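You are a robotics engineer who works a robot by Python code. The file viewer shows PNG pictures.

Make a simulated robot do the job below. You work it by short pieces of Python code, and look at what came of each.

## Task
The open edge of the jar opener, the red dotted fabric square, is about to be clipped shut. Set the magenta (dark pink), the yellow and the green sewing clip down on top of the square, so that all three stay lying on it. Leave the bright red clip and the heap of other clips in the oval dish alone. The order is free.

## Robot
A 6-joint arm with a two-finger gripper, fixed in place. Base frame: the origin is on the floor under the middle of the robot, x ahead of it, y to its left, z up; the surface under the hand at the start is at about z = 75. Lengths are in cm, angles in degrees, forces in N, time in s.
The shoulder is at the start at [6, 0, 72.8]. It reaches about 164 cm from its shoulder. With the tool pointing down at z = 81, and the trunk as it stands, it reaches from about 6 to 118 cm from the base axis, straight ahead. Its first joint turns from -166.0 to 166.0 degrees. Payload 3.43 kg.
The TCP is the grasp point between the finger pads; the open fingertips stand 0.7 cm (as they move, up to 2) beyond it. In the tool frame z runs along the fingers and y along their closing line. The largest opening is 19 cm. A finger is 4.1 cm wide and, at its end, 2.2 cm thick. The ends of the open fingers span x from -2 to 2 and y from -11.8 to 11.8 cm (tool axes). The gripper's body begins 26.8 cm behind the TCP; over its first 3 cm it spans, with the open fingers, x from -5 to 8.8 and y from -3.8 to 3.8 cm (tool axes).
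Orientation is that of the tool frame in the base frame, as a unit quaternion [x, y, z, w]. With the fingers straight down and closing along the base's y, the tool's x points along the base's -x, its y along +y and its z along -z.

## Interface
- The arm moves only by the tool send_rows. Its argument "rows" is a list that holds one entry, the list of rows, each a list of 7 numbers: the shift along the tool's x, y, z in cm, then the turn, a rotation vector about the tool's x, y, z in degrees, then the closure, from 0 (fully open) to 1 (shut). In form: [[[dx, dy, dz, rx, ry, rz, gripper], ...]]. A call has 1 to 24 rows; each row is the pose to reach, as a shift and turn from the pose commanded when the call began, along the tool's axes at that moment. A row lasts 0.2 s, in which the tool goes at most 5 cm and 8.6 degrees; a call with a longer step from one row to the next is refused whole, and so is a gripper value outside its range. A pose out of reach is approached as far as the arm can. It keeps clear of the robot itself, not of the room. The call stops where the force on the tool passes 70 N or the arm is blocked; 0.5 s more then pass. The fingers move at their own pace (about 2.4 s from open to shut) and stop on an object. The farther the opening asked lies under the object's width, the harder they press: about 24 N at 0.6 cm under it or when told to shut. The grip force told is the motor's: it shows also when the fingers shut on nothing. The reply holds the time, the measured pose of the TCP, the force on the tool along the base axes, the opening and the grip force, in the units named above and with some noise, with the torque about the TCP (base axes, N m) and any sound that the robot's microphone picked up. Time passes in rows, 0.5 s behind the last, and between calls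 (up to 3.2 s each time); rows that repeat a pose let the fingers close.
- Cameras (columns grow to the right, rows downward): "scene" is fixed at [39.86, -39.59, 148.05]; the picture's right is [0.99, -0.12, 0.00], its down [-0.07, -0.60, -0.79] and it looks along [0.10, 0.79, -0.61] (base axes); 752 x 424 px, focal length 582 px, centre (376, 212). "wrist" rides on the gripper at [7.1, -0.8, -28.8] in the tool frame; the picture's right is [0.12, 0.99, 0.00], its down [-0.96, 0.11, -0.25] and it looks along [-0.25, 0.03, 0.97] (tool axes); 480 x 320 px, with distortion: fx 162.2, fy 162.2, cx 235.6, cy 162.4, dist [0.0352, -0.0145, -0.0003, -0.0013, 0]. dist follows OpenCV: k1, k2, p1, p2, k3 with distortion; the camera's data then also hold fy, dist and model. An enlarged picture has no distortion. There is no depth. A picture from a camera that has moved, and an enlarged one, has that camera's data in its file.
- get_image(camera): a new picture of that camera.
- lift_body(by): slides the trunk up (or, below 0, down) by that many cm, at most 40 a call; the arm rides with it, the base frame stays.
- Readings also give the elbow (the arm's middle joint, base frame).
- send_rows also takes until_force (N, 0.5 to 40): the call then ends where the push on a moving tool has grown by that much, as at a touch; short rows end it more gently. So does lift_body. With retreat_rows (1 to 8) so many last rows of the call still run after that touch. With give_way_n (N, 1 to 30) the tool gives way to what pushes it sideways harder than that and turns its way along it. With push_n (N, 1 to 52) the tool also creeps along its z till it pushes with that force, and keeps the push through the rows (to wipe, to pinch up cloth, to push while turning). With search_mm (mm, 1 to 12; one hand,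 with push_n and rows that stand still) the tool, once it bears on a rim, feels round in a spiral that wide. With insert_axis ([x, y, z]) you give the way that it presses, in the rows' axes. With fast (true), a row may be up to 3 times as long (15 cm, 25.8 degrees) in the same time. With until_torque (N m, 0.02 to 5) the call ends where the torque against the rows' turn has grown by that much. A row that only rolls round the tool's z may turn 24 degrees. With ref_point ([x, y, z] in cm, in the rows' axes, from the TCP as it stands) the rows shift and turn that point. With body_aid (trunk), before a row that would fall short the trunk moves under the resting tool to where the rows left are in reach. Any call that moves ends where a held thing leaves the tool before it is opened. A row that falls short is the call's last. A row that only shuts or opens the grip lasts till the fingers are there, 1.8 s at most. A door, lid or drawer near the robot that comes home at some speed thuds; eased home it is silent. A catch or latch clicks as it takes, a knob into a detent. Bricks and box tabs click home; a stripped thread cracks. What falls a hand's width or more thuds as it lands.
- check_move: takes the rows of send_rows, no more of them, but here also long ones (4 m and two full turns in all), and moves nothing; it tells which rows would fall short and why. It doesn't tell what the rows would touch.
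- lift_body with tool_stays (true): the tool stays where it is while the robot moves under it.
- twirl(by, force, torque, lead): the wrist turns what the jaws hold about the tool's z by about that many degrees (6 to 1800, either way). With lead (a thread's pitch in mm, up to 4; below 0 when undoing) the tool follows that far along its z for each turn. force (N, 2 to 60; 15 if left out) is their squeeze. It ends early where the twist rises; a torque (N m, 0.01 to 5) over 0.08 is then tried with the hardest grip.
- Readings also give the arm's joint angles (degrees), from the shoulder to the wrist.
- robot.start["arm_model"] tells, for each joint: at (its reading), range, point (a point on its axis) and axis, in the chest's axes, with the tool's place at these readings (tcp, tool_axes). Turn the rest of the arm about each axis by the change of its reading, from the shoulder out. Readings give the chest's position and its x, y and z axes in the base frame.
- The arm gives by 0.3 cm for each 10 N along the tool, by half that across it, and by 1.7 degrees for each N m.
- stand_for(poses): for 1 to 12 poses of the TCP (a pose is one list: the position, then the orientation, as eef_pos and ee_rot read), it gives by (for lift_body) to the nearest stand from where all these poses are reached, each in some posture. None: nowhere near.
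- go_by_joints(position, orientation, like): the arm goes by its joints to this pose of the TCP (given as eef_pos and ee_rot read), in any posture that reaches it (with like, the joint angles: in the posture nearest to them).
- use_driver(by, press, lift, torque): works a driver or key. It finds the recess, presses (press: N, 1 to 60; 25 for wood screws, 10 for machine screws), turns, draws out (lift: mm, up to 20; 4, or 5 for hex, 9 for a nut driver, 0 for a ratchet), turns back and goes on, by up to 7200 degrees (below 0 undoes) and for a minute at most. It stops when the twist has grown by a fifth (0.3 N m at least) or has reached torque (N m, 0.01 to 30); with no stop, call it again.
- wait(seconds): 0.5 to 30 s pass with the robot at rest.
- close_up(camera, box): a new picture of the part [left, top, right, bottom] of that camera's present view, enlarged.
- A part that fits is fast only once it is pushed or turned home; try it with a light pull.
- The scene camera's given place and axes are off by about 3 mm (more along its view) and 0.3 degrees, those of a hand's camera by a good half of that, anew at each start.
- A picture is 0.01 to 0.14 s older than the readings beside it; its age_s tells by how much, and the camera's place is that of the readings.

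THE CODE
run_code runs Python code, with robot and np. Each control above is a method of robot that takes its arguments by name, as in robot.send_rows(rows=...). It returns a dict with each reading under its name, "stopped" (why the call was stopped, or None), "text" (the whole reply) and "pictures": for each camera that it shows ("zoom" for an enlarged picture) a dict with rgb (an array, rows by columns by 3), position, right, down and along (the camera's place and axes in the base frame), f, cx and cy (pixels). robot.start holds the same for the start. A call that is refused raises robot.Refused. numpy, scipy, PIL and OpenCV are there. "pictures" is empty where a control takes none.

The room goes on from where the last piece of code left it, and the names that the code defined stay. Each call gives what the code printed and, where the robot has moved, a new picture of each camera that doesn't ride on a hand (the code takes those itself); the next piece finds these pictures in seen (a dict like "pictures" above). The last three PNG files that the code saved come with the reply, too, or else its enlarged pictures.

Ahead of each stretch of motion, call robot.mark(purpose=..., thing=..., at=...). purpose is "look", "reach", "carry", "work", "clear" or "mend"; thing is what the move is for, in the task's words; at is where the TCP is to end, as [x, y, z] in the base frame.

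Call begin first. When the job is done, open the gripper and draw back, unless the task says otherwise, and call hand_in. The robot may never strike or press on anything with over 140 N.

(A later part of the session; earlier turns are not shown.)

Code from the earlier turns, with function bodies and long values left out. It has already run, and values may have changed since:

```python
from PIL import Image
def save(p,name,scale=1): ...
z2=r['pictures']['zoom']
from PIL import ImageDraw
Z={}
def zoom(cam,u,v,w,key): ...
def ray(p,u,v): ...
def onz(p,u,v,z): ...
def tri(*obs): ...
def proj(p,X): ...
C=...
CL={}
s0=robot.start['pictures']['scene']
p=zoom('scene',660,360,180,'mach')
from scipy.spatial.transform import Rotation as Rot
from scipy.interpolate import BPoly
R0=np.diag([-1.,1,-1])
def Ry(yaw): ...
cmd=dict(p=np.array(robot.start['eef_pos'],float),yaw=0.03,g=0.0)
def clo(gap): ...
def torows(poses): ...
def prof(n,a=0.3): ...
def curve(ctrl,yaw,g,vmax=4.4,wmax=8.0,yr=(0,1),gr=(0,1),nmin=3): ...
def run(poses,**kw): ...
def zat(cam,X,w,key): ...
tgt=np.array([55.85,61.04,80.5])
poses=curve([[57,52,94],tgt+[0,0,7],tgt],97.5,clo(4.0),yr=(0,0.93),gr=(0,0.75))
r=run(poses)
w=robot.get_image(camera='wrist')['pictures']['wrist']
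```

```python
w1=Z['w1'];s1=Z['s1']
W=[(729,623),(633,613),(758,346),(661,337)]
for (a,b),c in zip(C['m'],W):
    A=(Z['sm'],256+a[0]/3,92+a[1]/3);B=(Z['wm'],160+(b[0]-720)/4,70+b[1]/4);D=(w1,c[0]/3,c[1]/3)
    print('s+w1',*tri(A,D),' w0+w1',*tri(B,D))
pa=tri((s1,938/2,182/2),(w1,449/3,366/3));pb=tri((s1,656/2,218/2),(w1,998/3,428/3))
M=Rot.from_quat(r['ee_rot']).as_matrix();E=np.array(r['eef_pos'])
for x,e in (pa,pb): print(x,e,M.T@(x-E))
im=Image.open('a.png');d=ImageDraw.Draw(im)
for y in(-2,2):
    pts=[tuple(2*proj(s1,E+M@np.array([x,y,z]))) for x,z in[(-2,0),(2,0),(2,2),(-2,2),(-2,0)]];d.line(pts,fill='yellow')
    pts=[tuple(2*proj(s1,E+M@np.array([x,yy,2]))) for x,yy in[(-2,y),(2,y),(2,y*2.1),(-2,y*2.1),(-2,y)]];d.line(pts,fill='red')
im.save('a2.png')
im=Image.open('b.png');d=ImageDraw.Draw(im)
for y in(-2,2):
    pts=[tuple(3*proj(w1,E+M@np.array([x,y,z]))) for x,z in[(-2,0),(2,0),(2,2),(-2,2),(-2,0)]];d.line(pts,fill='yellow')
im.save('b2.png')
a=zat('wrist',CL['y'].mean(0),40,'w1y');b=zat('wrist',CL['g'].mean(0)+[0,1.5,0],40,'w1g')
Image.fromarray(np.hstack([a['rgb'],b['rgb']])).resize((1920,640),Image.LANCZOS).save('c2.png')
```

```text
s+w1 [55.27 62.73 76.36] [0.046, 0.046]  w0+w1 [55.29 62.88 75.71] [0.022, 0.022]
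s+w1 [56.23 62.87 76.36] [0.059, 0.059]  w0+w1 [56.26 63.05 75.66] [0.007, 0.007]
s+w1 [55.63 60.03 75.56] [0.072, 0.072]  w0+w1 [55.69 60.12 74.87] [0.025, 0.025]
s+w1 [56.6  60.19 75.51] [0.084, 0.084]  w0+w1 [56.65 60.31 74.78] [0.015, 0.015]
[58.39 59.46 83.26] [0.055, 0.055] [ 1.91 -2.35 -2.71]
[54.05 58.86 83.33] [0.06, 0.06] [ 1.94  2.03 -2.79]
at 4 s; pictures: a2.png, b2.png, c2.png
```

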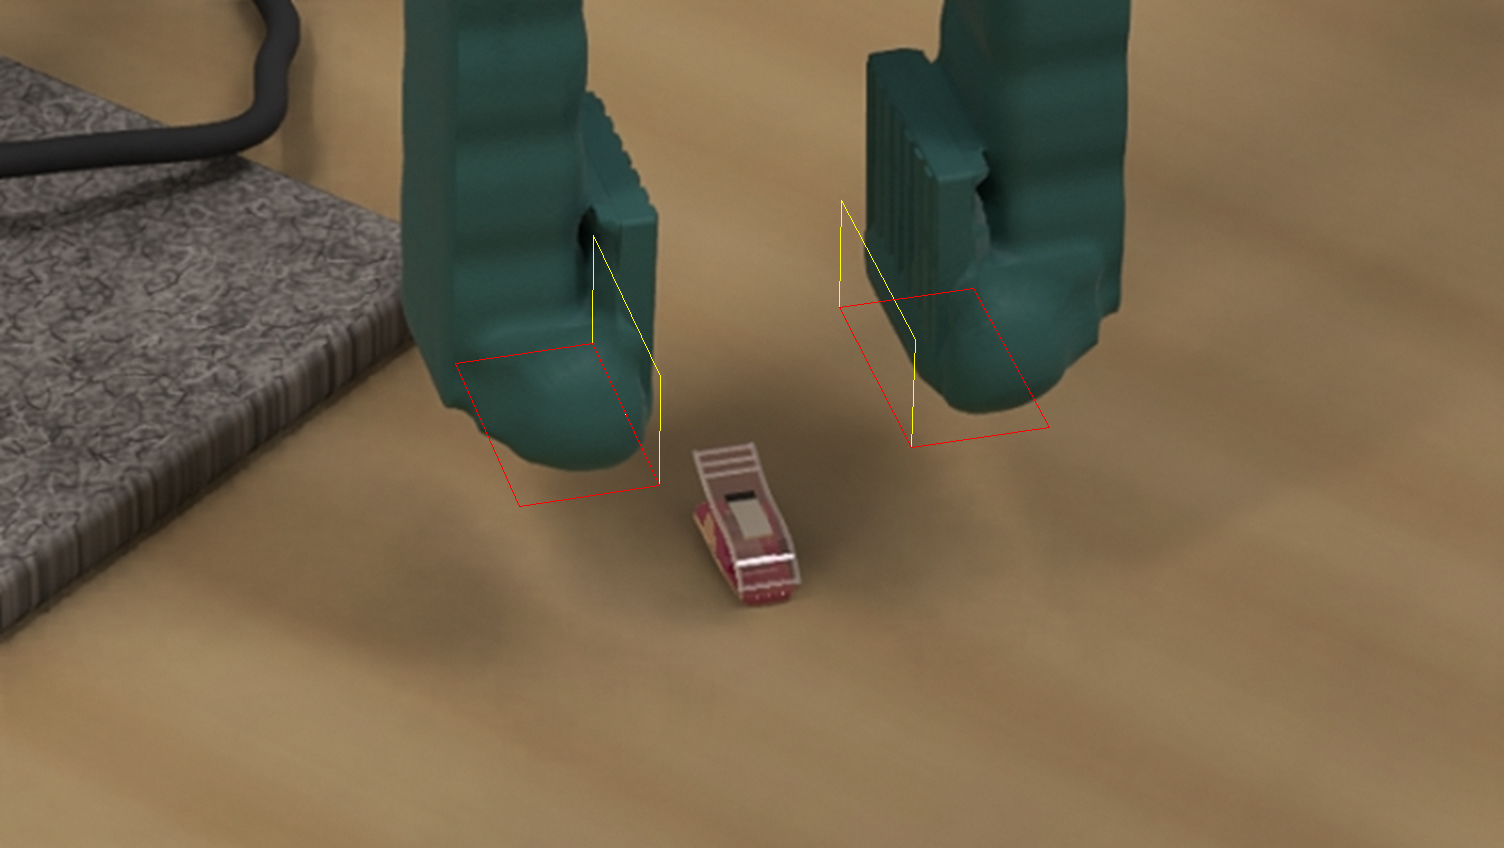

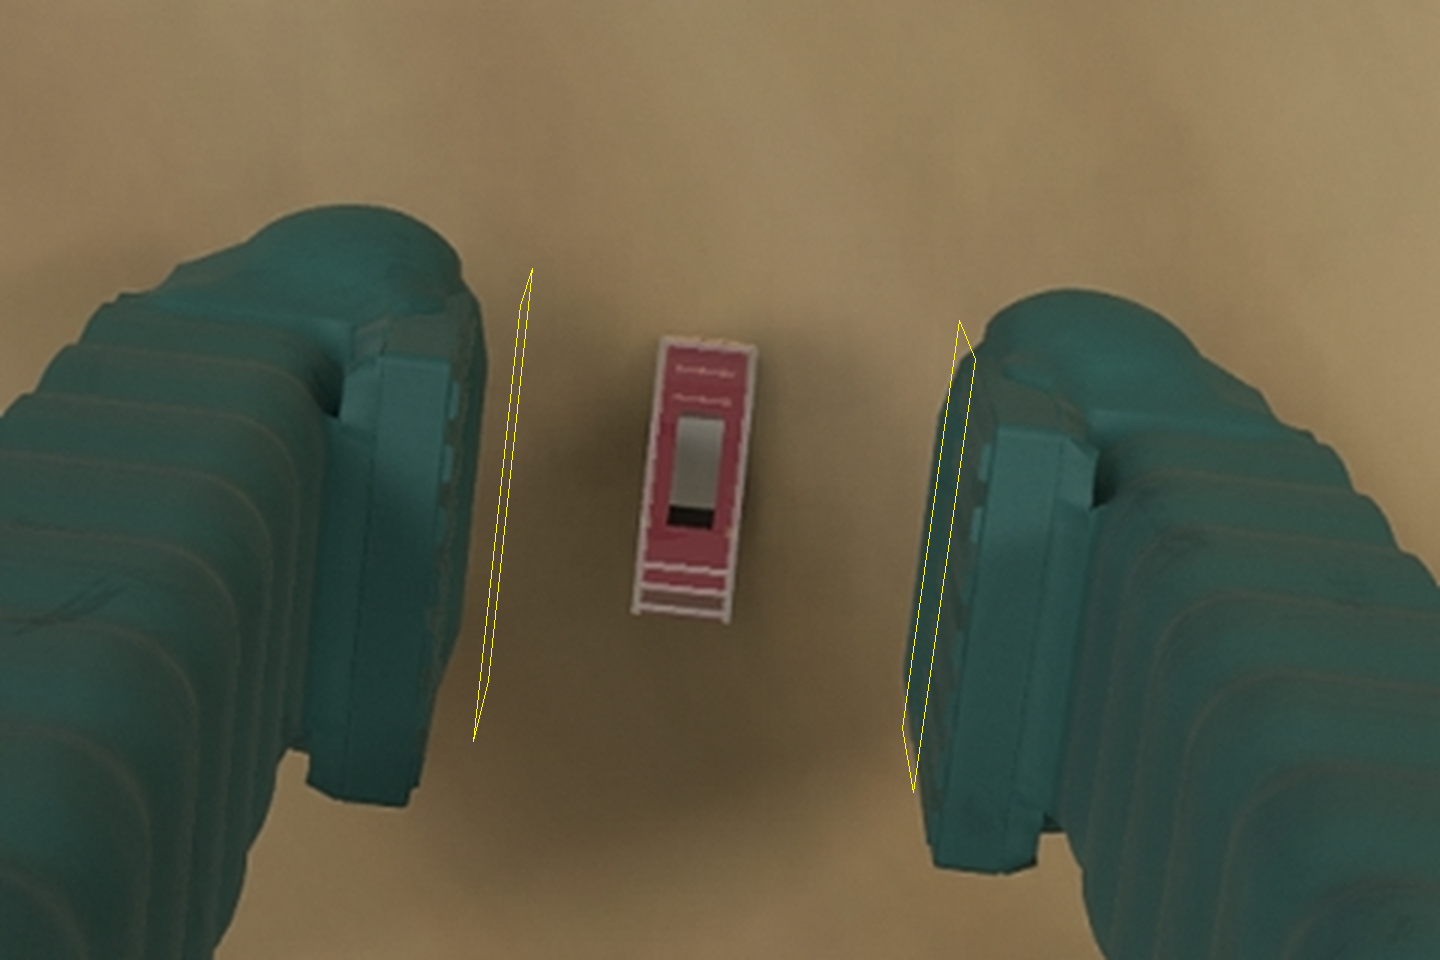

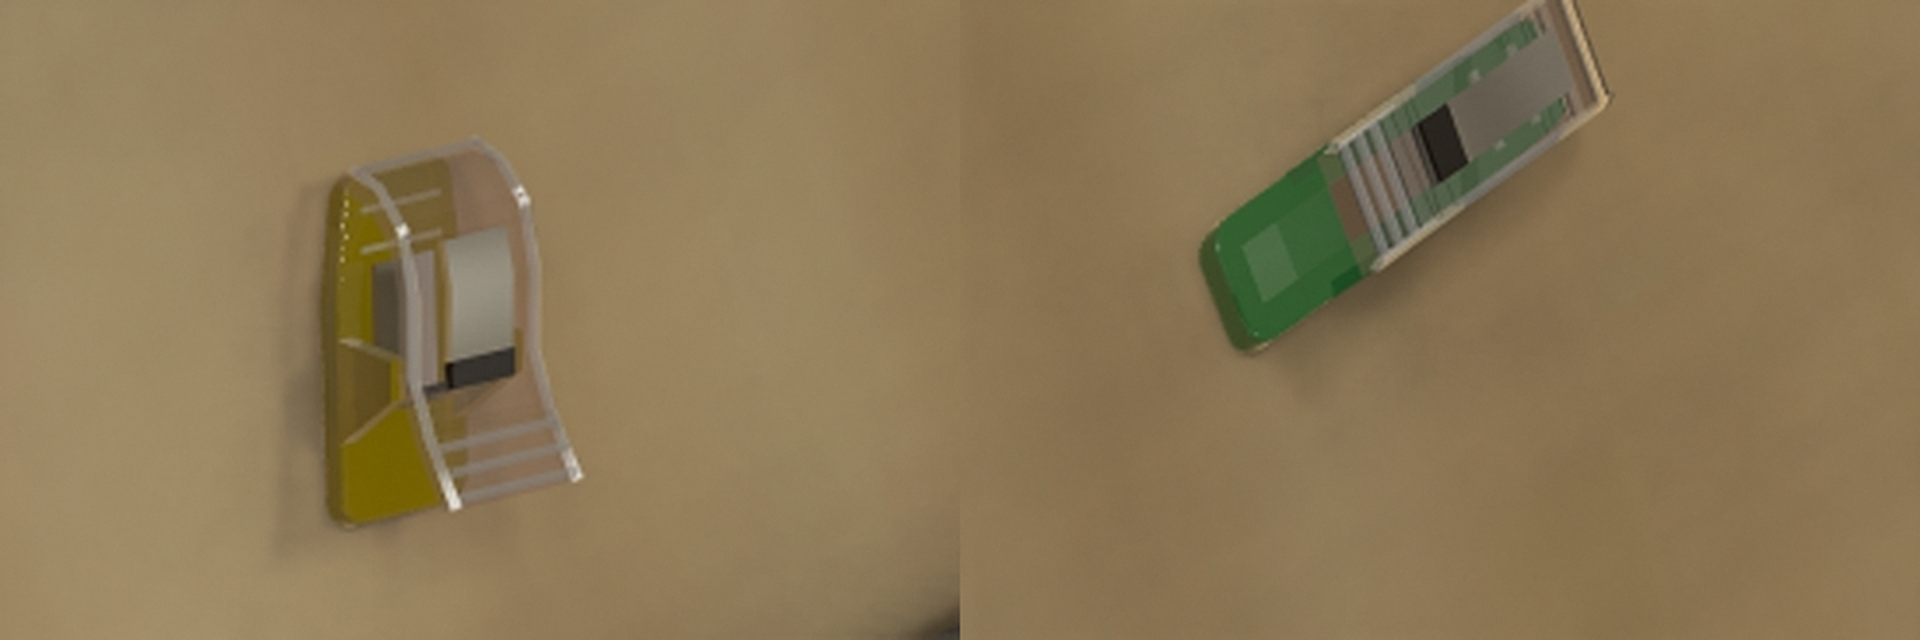

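```python
zs=[80.2,79.7,79.2,78.7,78.2,77.8,77.5,77.3,77.18,77.08,76.98,76.88,76.78,76.68]
p0=cmd['p'].copy();t=np.array([55.8,61.4]);poses=[]
for i,z in enumerate(zs):
    s=min(1,(i+1)/5)
    poses.append((np.r_[p0[:2]+(t-p0[:2])*s,z],97.5,clo(2.8)))
r=run(poses,until_force=3.0)
cmd['g']=clo(2.8)
save(zat('scene',[55.85,61.04,77],110,'s2'),'a.png',2)
save(zat('wrist',[55.85,61.4,76],70,'w2'),'b.png',2)
```

```text
time_s: 7.4
eef_pos: [55.73, 61.26, 77.04]
ee_rot: [0.752, -0.659, 0.002, 0.0]
force: [-0.2, -0.9, 0.7]
wrist_torque: [0.01, 0.01, 0.02]
finger_gap: 2.86
gripper_force: 0.0
joint angles: [-51.0, 21.9, 0.0, 94.0, -0.3, 64.2, -46.4]
elbow: [25.53, 24.05, 136.61]
joints allow a turn about the tool's z of: [220.0, -120.0]
trunk travel left (down, up): [-10.3, 13.7]
chest position: [-0.07, 0.02, 72.67]
chest axes: [[1.0, 0.0, 0.0], [0.0, 1.0, -0.0003], [0.0, 0.0003, 1.0]]
stopped in row 14: the force on the tool changed by as much as was asked; the commanded pose now lies on the row's line, as far along as the tool got
STOPPED stopped in row 14: the force on the tool changed by as much as was asked; the commanded pose now lies on the row's line, as far along as the tool got
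at 7 s; pictures: scene, a.png, b.png
```

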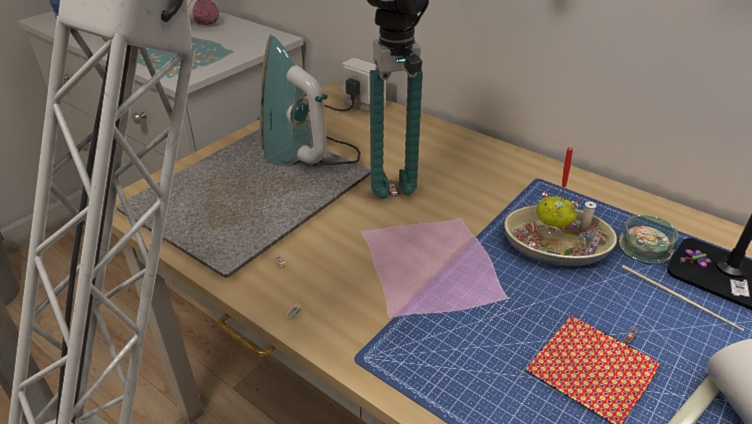

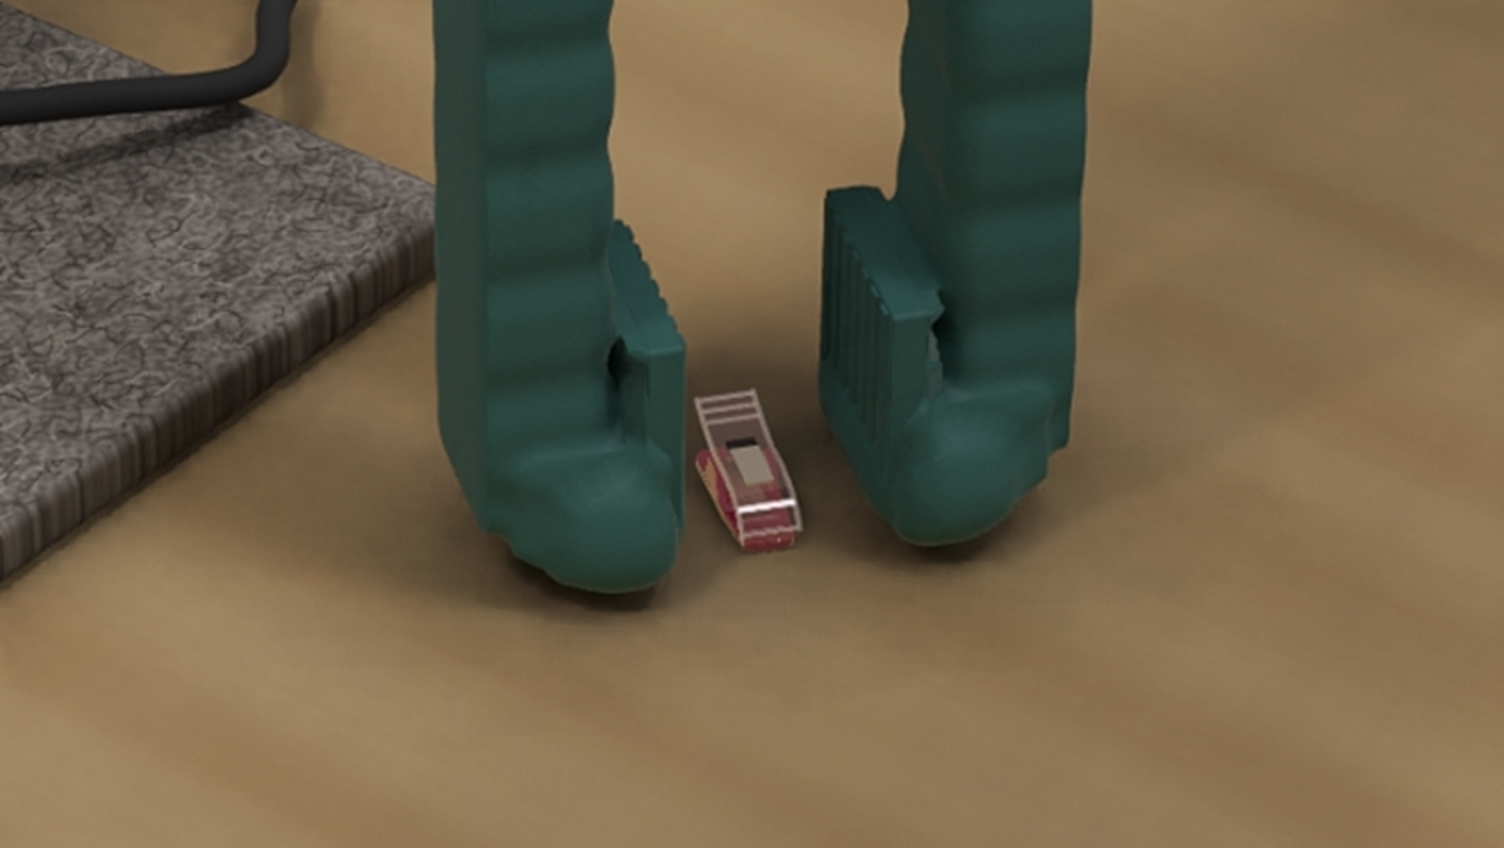

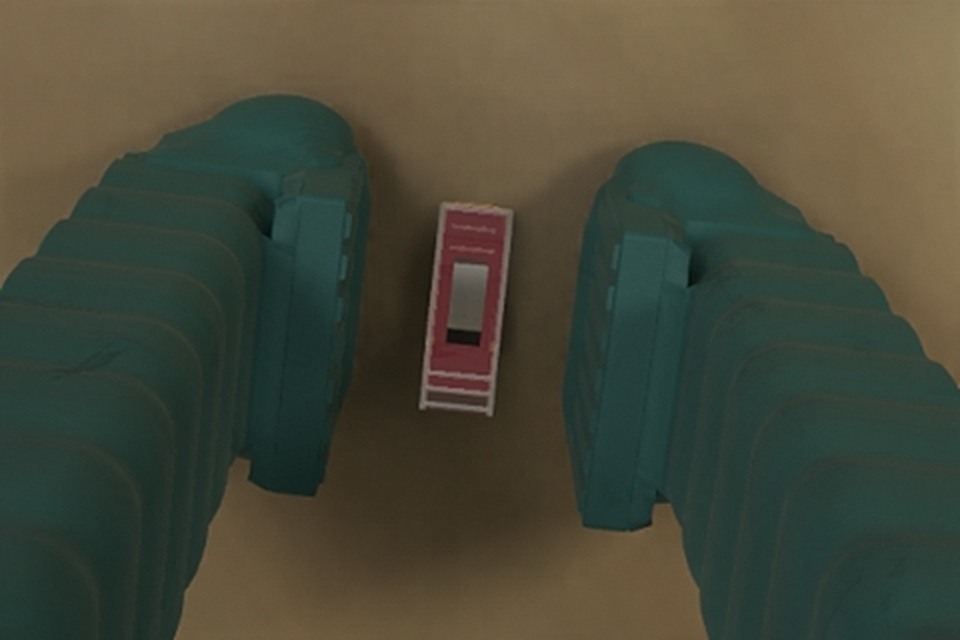

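```python
cmd.update(p=np.array([55.8,61.4,77.02]),yaw=97.5)
t=np.array([55.8,61.4,77.1])
robot.mark(purpose='reach',thing='magenta sewing clip',at=t.tolist())
r=run([(t,97.5,clo(g)) for g in (2.1,1.5,0.9,0.3,0.3)])
save(zat('scene',[55.85,61.04,77],110,'s3'),'a.png',1)
save(zat('wrist',[55.85,61.4,76],70,'w3'),'b.png',2)
SQ=np.array([onz(z2,*c,75.75) for c in [(296,127),(540,258),(428,432),(172,272)]]);print(SQ,SQ.mean(0))
for z in (80,90,100,110,120): print(z,proj(s0,[79,12,z]),proj(s0,[85,12,z]))
print(tri((z2,296,127),(Z['wmach'],813/2,128/2)))
```

```text
time_s: 9.1
eef_pos: [55.83, 61.32, 77.12]
ee_rot: [0.752, -0.659, 0.001, -0.001]
force: [-0.3, 0.4, -0.5]
mean force: [0.11, 0.08, 0.0]
wrist_torque: [0.0, -0.02, -0.01]
finger_gap: 0.92
gripper_force: 23.5
joint angles: [-51.0, 21.8, 0.0, 94.0, -0.1, 64.1, -46.4]
elbow: [25.25, 23.63, 136.81]
joints allow a turn about the tool's z of: [220.0, -120.0]
trunk travel left (down, up): [-10.3, 13.7]
chest position: [-0.07, 0.02, 72.67]
chest axes: [[1.0, 0.0, -0.0001], [0.0, 1.0, -0.0003], [0.0001, 0.0003, 1.0]]
[[79.85 22.18 75.75]
 [89.55 11.26 75.75]
 [78.59  1.82 75.75]
 [69.02 12.8  75.75]] [79.25 12.01 75.75]
80 [597.74 348.28] [636.46 344.42]
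90 [614.65 300.62] [656.17 296.8 ]
100 [634.35 245.09] [679.12 241.39]
110 [657.59 179.56] [706.16 176.08]
120 [685.43 101.08] [738.5   97.99]
(array([79.66, 21.88, 76.09]), [0.009, 0.009])
at 9 s; pictures: scene, a.png, b.png
```

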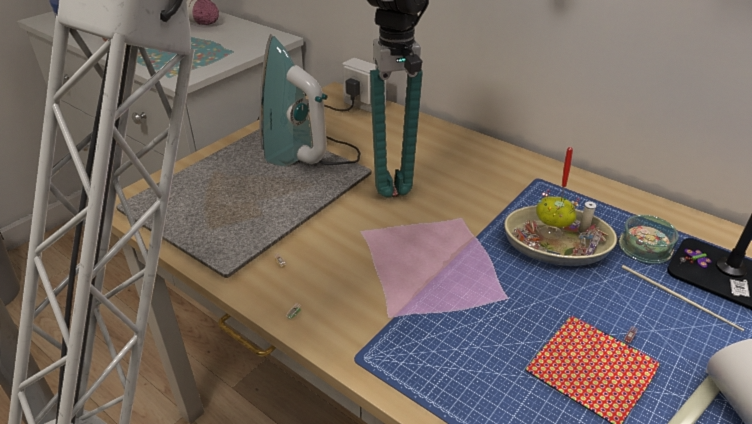

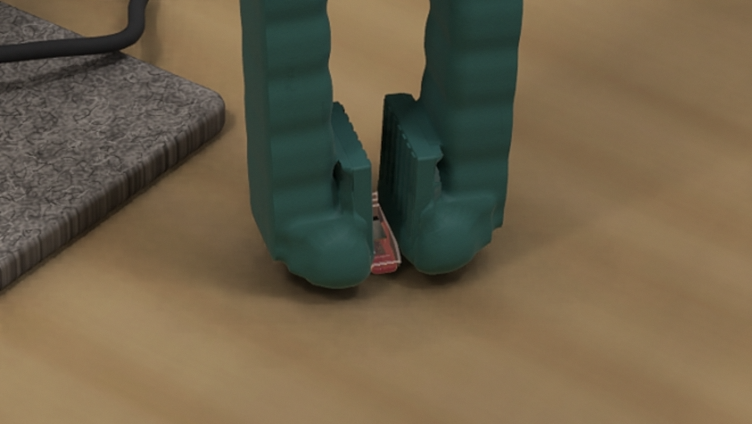

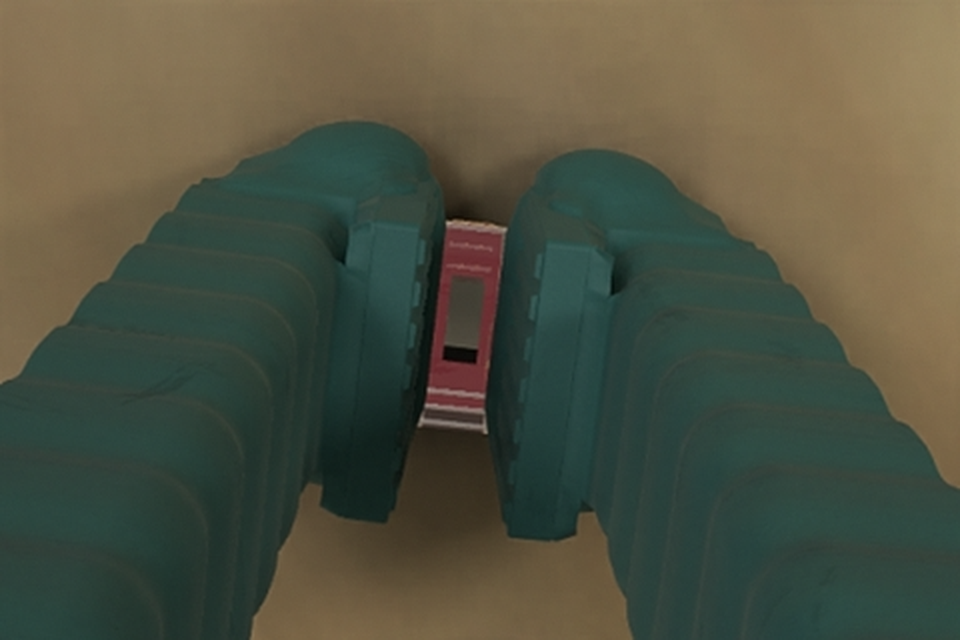

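```python
SC=np.array([79.25,12.0]);PY=48.0
ea=np.array([np.cos(np.radians(PY)),np.sin(np.radians(PY))]);eb=np.array([-ea[1],ea[0]])
PL=dict(m=SC+2.6*ea,y=SC-2.3*ea-2.8*eb,g=SC-2.3*ea+2.9*eb);print(PL)
tgt=np.r_[PL['m'],79.2]
poses=curve([cmd['p']+[0,0,12],[63,35,90],tgt+[0,0,11],tgt],PY,cmd['g'],yr=(0.06,0.9))
print(robot.check_move(rows=[torows(poses)])['text'])
print(np.array([p[0] for p in poses]))
robot.mark(purpose='carry',thing='magenta sewing clip',at=[*map(float,PL['m']),77.8])
r=run(poses)
save(zat('scene',tgt-[0,0,2],170,'s4'),'a.png',2)
save(zat('wrist',tgt-[0,0,3],150,'w4'),'b.png',2)
w=robot.get_image(camera='wrist')['pictures']['wrist'];save(w,'c.png',2)
```

```text
{'m': array([80.99, 13.93]), 'y': array([79.79,  8.42]), 'g': array([75.56, 12.23])}
rows 19 len 62.3 max step 4.15 3.93
every row is in reach
[[55.8  61.39 77.44]
 [55.87 61.16 78.89]
 [56.25 59.91 81.31]
 [57.18 57.18 83.69]
 [58.5  53.67 85.41]
 [60.01 49.98 86.58]
 [61.65 46.25 87.39]
 [63.4  42.52 87.93]
 [65.25 38.82 88.25]
 [67.19 35.15 88.37]
 [69.21 31.52 88.31]
 [71.31 27.95 88.04]
 [73.49 24.45 87.52]
 [75.73 21.06 86.67]
 [77.97 17.87 85.3 ]
 [79.85 15.36 83.26]
 [80.8  14.16 80.98]
 [80.98 13.94 79.54]
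 [80.99 13.93 79.2 ]]
time_s: 13.2
eef_pos: [81.02, 13.87, 79.18]
ee_rot: [-0.405, 0.914, 0.001, 0.0]
force: [0.3, -0.3, -0.6]
wrist_torque: [-0.01, -0.02, 0.02]
finger_gap: 0.92
gripper_force: 23.6
joint angles: [-10.4, 19.3, 0.0, 95.7, 0.0, 65.1, -37.5]
elbow: [33.34, 5.12, 137.99]
joints allow a turn about the tool's z of: [210.0, -130.0]
trunk travel left (down, up): [-10.3, 13.7]
chest position: [-0.07, 0.01, 72.67]
chest axes: [[1.0, 0.0, -0.0001], [0.0, 1.0, -0.0001], [0.0001, 0.0001, 1.0]]
at 13 s; pictures: scene, a.png, b.png, c.png
```

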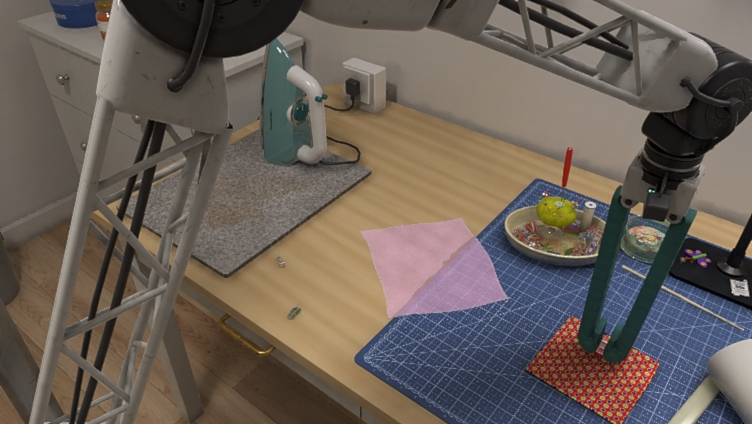

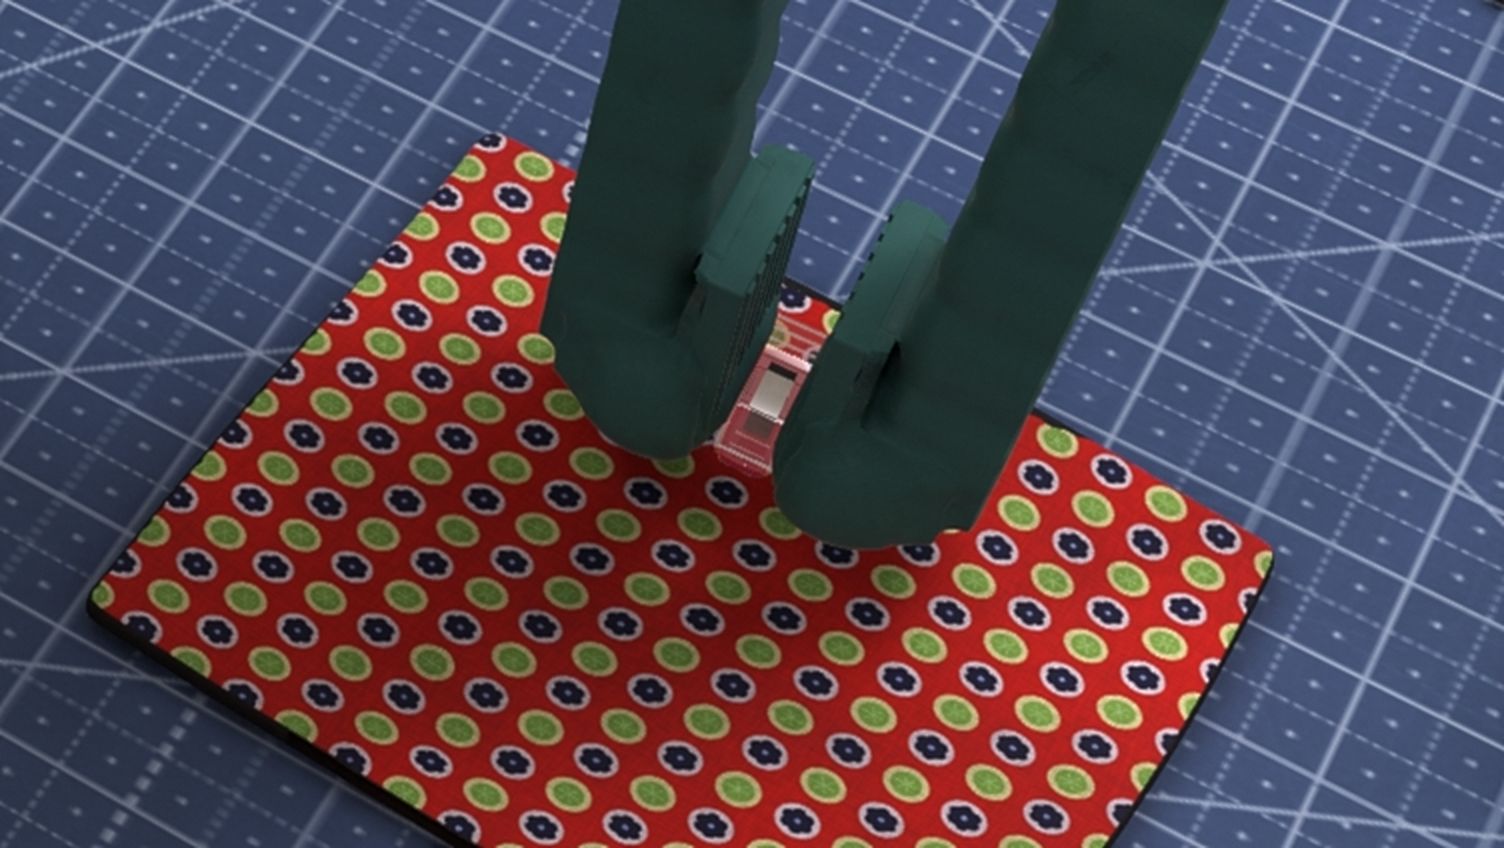

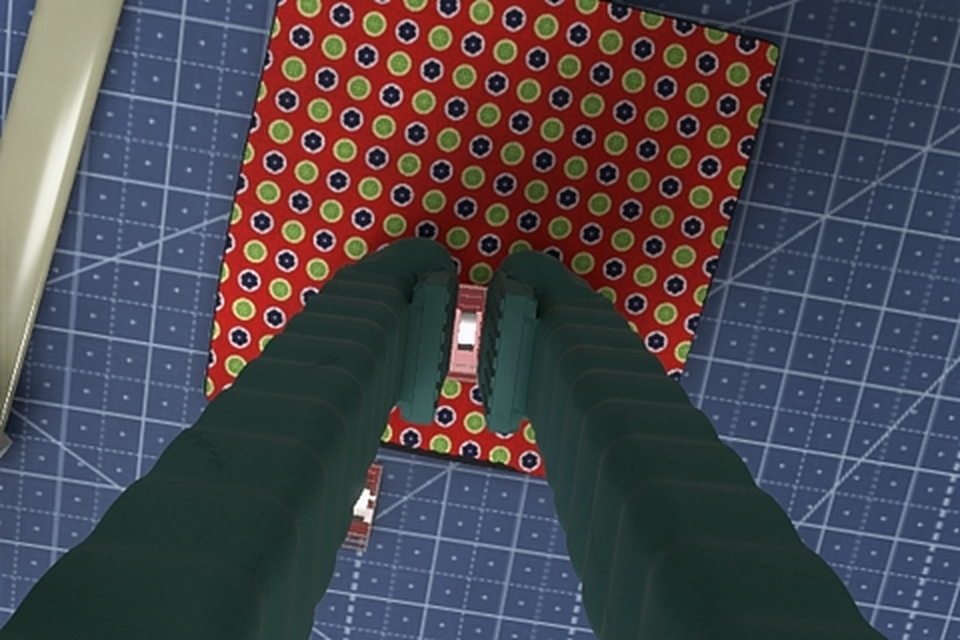

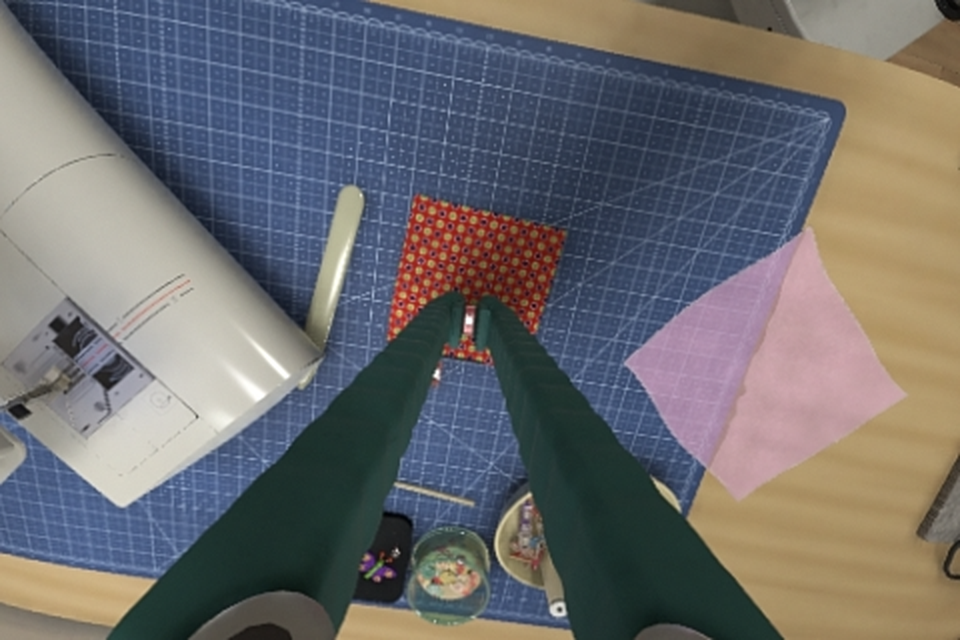

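```python
print(tri((Z['s4'],88/2,600/2),(Z['w4'],779/2,43/2)),tri((Z['s4'],1275/2,550/2),(Z['w4'],204/2,396/2)))
zs=[78.85,78.5,78.25,78.1,78.0,77.9,77.8,77.7,77.6,77.5,77.4,77.3,77.2]
r=run([(np.r_[PL['m'],z],PY,cmd['g']) for z in zs],until_force=2.5)
save(zat('scene',np.r_[PL['m'],77],130,'s5'),'a.png',1.5)
```

```text
(array([68.93, 12.37, 76.08]), [0.195, 0.195]) (array([89.43, 11.  , 76.2 ]), [0.113, 0.113])
time_s: 16.6
eef_pos: [80.98, 13.82, 77.61]
ee_rot: [-0.405, 0.914, 0.002, 0.0]
force: [-0.2, -0.1, 4.9]
wrist_torque: [0.0, -0.06, 0.02]
finger_gap: 0.92
gripper_force: 23.3
joint angles: [-10.4, 19.7, 0.0, 96.9, 0.1, 63.4, -37.6]
elbow: [33.76, 5.01, 137.82]
joints allow a turn about the tool's z of: [210.0, -130.0]
trunk travel left (down, up): [-10.3, 13.7]
chest position: [-0.08, 0.01, 72.66]
chest axes: [[1.0, 0.0, 0.0001], [0.0, 1.0, -0.0001], [-0.0001, 0.0001, 1.0]]
stopped in row 13: the force on the tool changed by as much as was asked; the commanded pose now lies on the row's line, as far along as the tool got
STOPPED stopped in row 13: the force on the tool changed by as much as was asked; the commanded pose now lies on the row's line, as far along as the tool got
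at 17 s; pictures: scene, a.png
```

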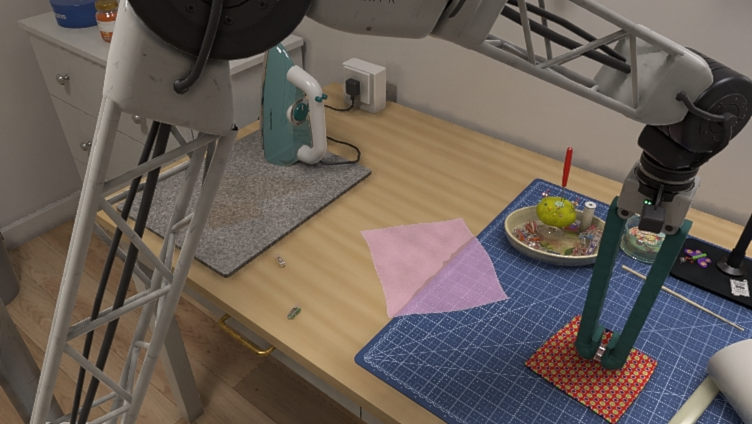

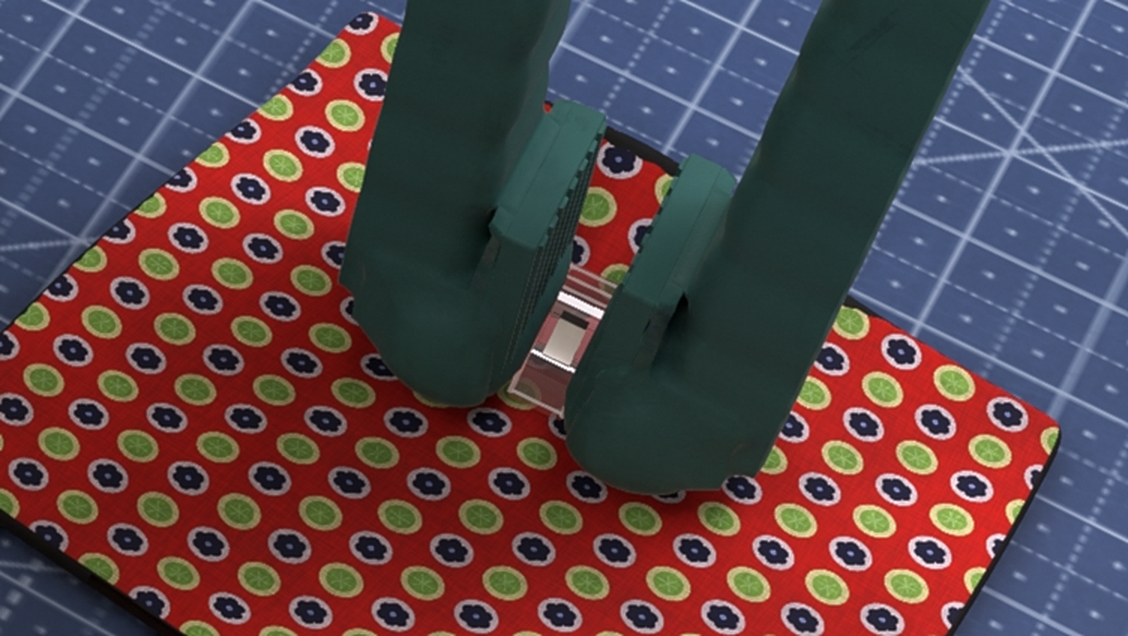

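```python
save(zat('scene',np.r_[PL['m'],77.2],170,'s5'),'a.png',2)
save(zat('wrist',np.r_[PL['m'],76],70,'w5'),'b.png',2)
save(zat('wrist',np.r_[SC,76],160,'w5b'),'c.png',2)
```

```text
at 17 s; pictures: a.png, b.png, c.png
```

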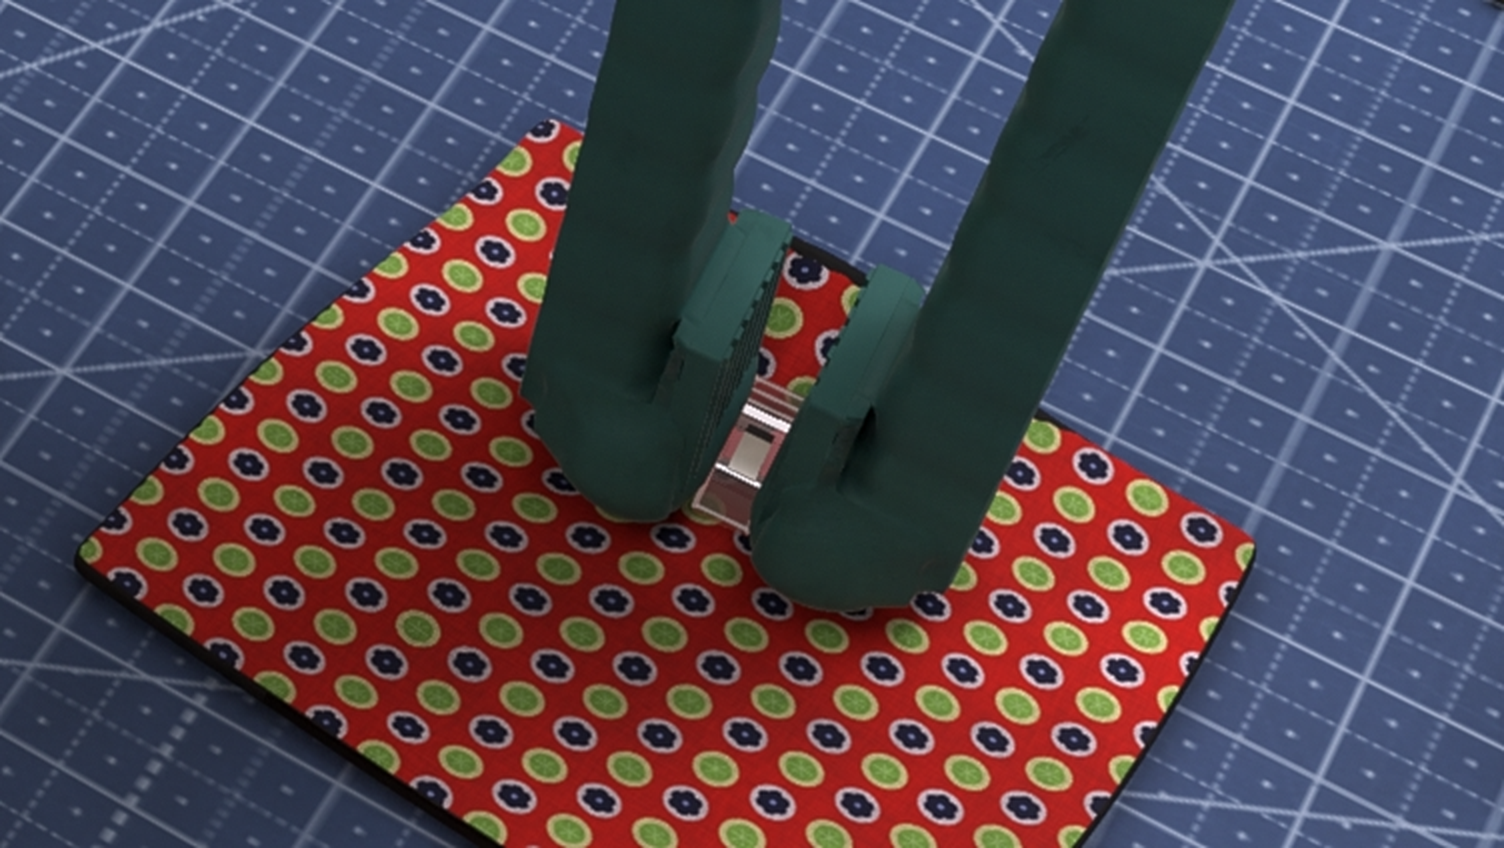

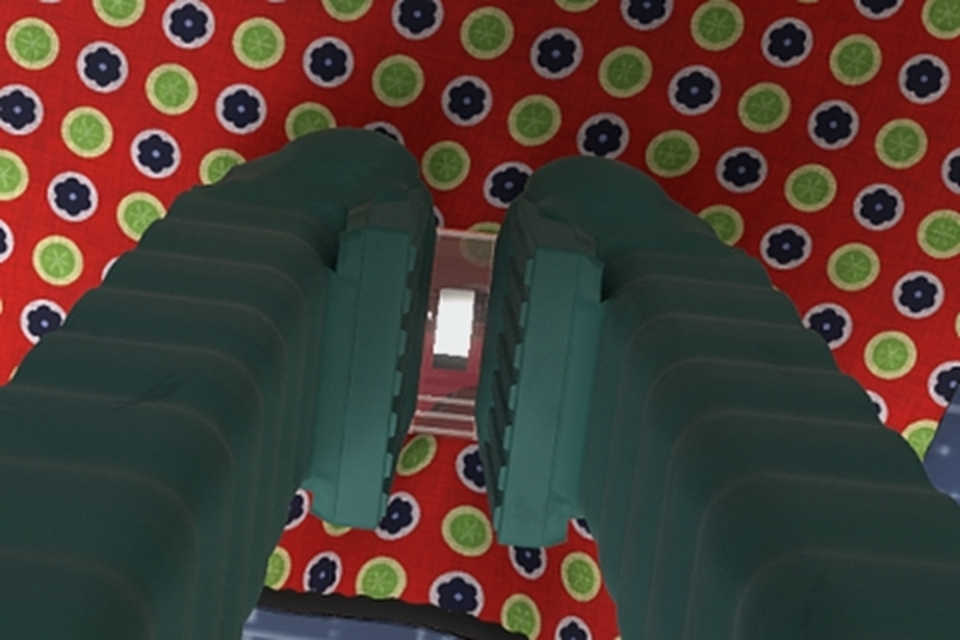

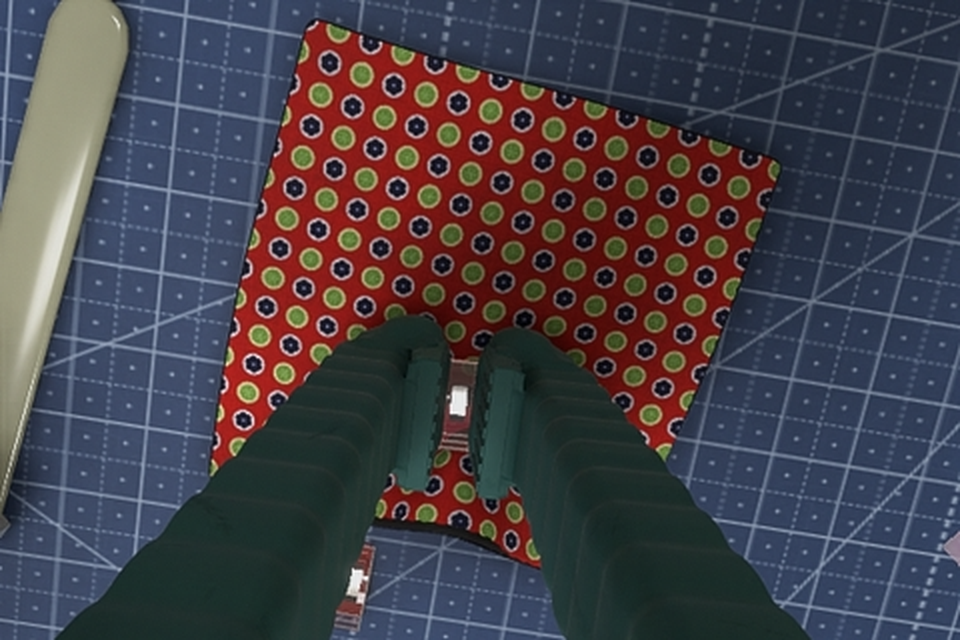

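```python
cmd.update(p=np.r_[PL['m'],77.5],yaw=PY)
robot.mark(purpose='mend',thing='magenta sewing clip',at=[*map(float,PL['m']),78.05])
r=run([(np.r_[PL['m'],z],PY,cmd['g']) for z in (77.7,77.9,78.05)])
save(zat('scene',np.r_[PL['m'],77.2],170,'s6'),'a.png',2)
save(zat('wrist',np.r_[PL['m'],76],70,'w6'),'b.png',2)
```

```text
time_s: 17.7
eef_pos: [81.05, 13.73, 77.8]
ee_rot: [-0.405, 0.914, 0.001, -0.001]
force: [0.5, -0.2, 0.1]
wrist_torque: [0.02, 0.01, -0.02]
finger_gap: 0.92
gripper_force: 23.8
joint angles: [-10.4, 19.7, 0.0, 96.7, 0.0, 63.8, -37.5]
elbow: [33.57, 4.94, 137.89]
joints allow a turn about the tool's z of: [210.0, -130.0]
trunk travel left (down, up): [-10.3, 13.7]
chest position: [-0.06, 0.01, 72.66]
chest axes: [[1.0, 0.0, -0.0001], [0.0, 1.0, -0.0001], [0.0001, 0.0001, 1.0]]
at 19 s; pictures: scene, a.png, b.png
```

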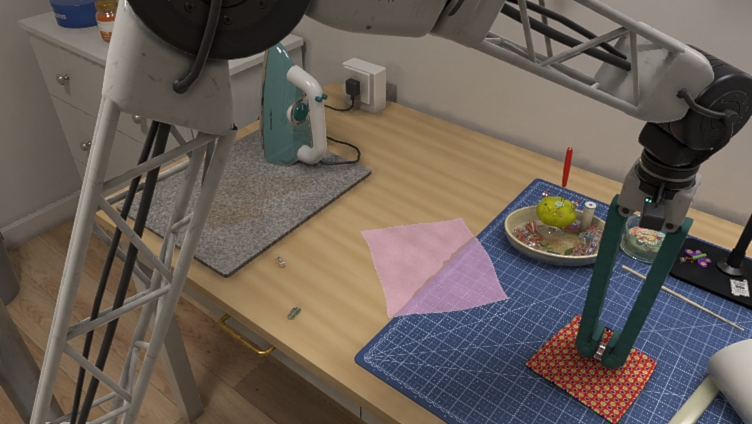

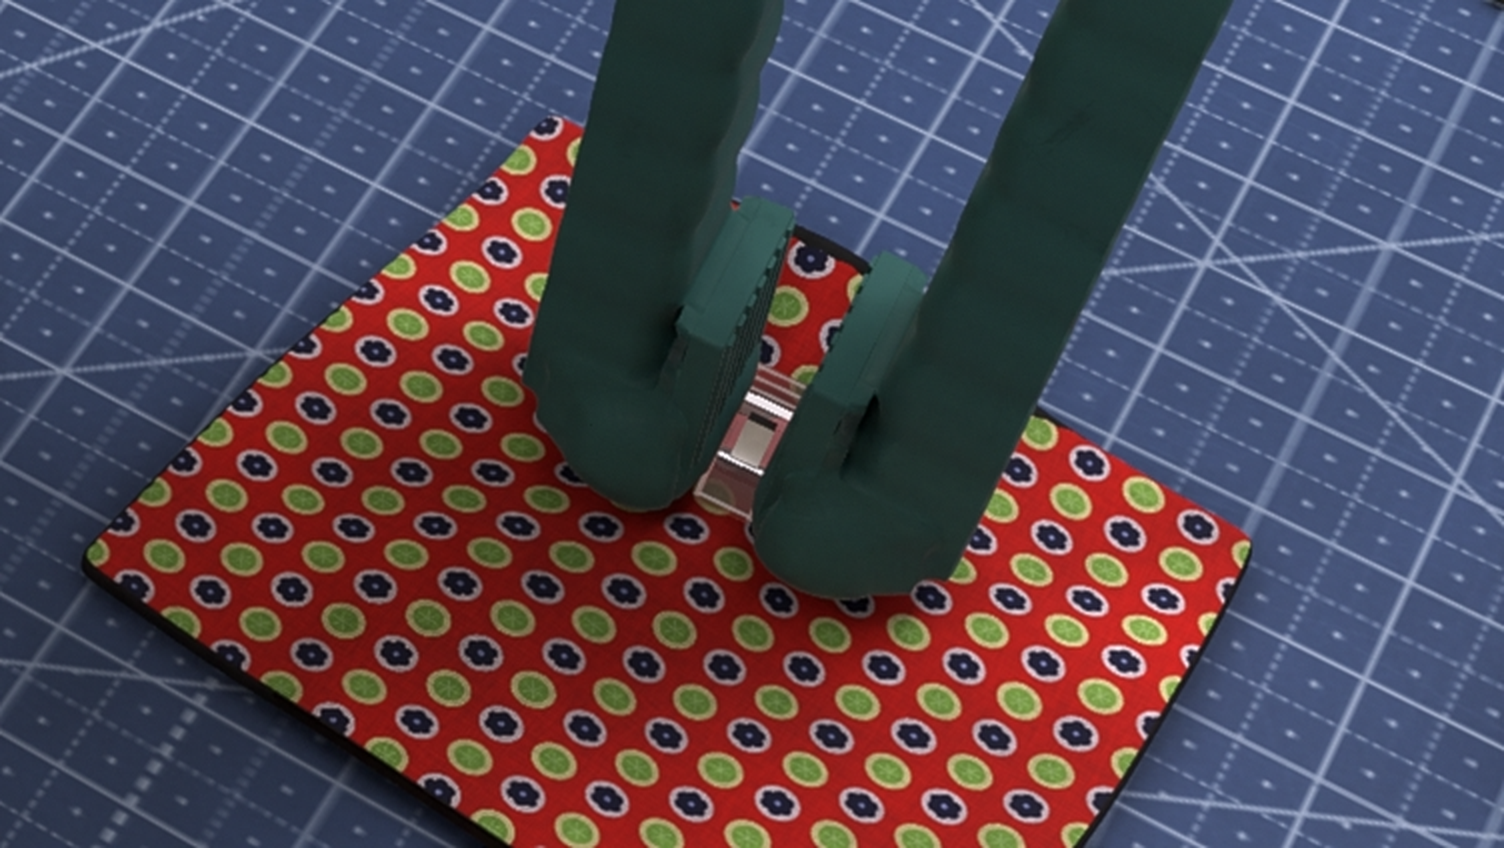

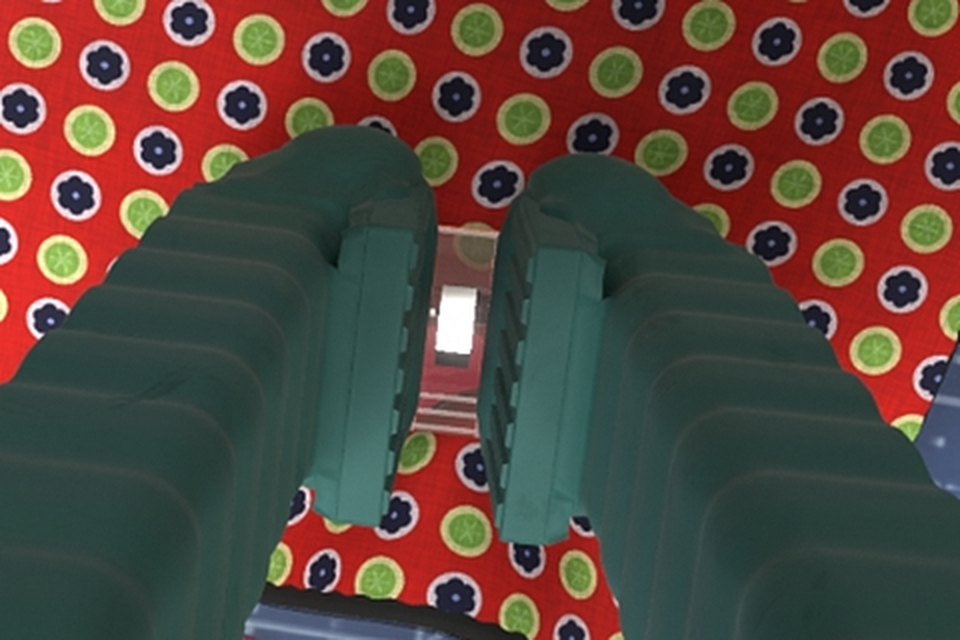

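```python
cmd.update(p=np.r_[PL['m'],77.8])
save(zat('scene',np.r_[PL['m'],77.0],64,'s6z'),'a.png',2)
save(zat('wrist',np.r_[PL['m'],76],36,'w6z'),'b.png',3)
save(zat('wrist',np.r_[PL['m']+3*ea,76],60,'w6y'),'c.png',3)
for a,b in [((812,259),(457,598)),((787,305),(465,530)),((688,527),(497,184)),((733,564),(434,160)),((653,558),(523,119)),((706,594),(456,97)),((600,525),(592,135)),((779,600),(375,136)),((623,591),(546,52)),((542,586),(637,8))]:
    print(a,*tri((Z['s6'],a[0]/2,a[1]/2),(Z['w6'],b[0]/2,b[1]/2)))
```

```text
(812, 259) [83.12 16.55 78.14] [0.092, 0.092]
(787, 305) [82.54 15.97 77.65] [0.118, 0.118]
(688, 527) [79.54 12.51 76.35] [0.128, 0.128]
(733, 564) [80.06 11.76 76.23] [0.137, 0.137]
(653, 558) [78.73 12.   76.27] [0.143, 0.143]
(706, 594) [79.32 11.22 76.24] [0.122, 0.122]
(600, 525) [78.08 12.73 76.32] [0.149, 0.149]
(779, 600) [80.55 11.01 76.16] [0.119, 0.119]
(623, 591) [77.96 11.44 76.23] [0.137, 0.137]
(542, 586) [76.61 11.66 76.27] [0.144, 0.144]
at 24 s; pictures: a.png, b.png, c.png
```

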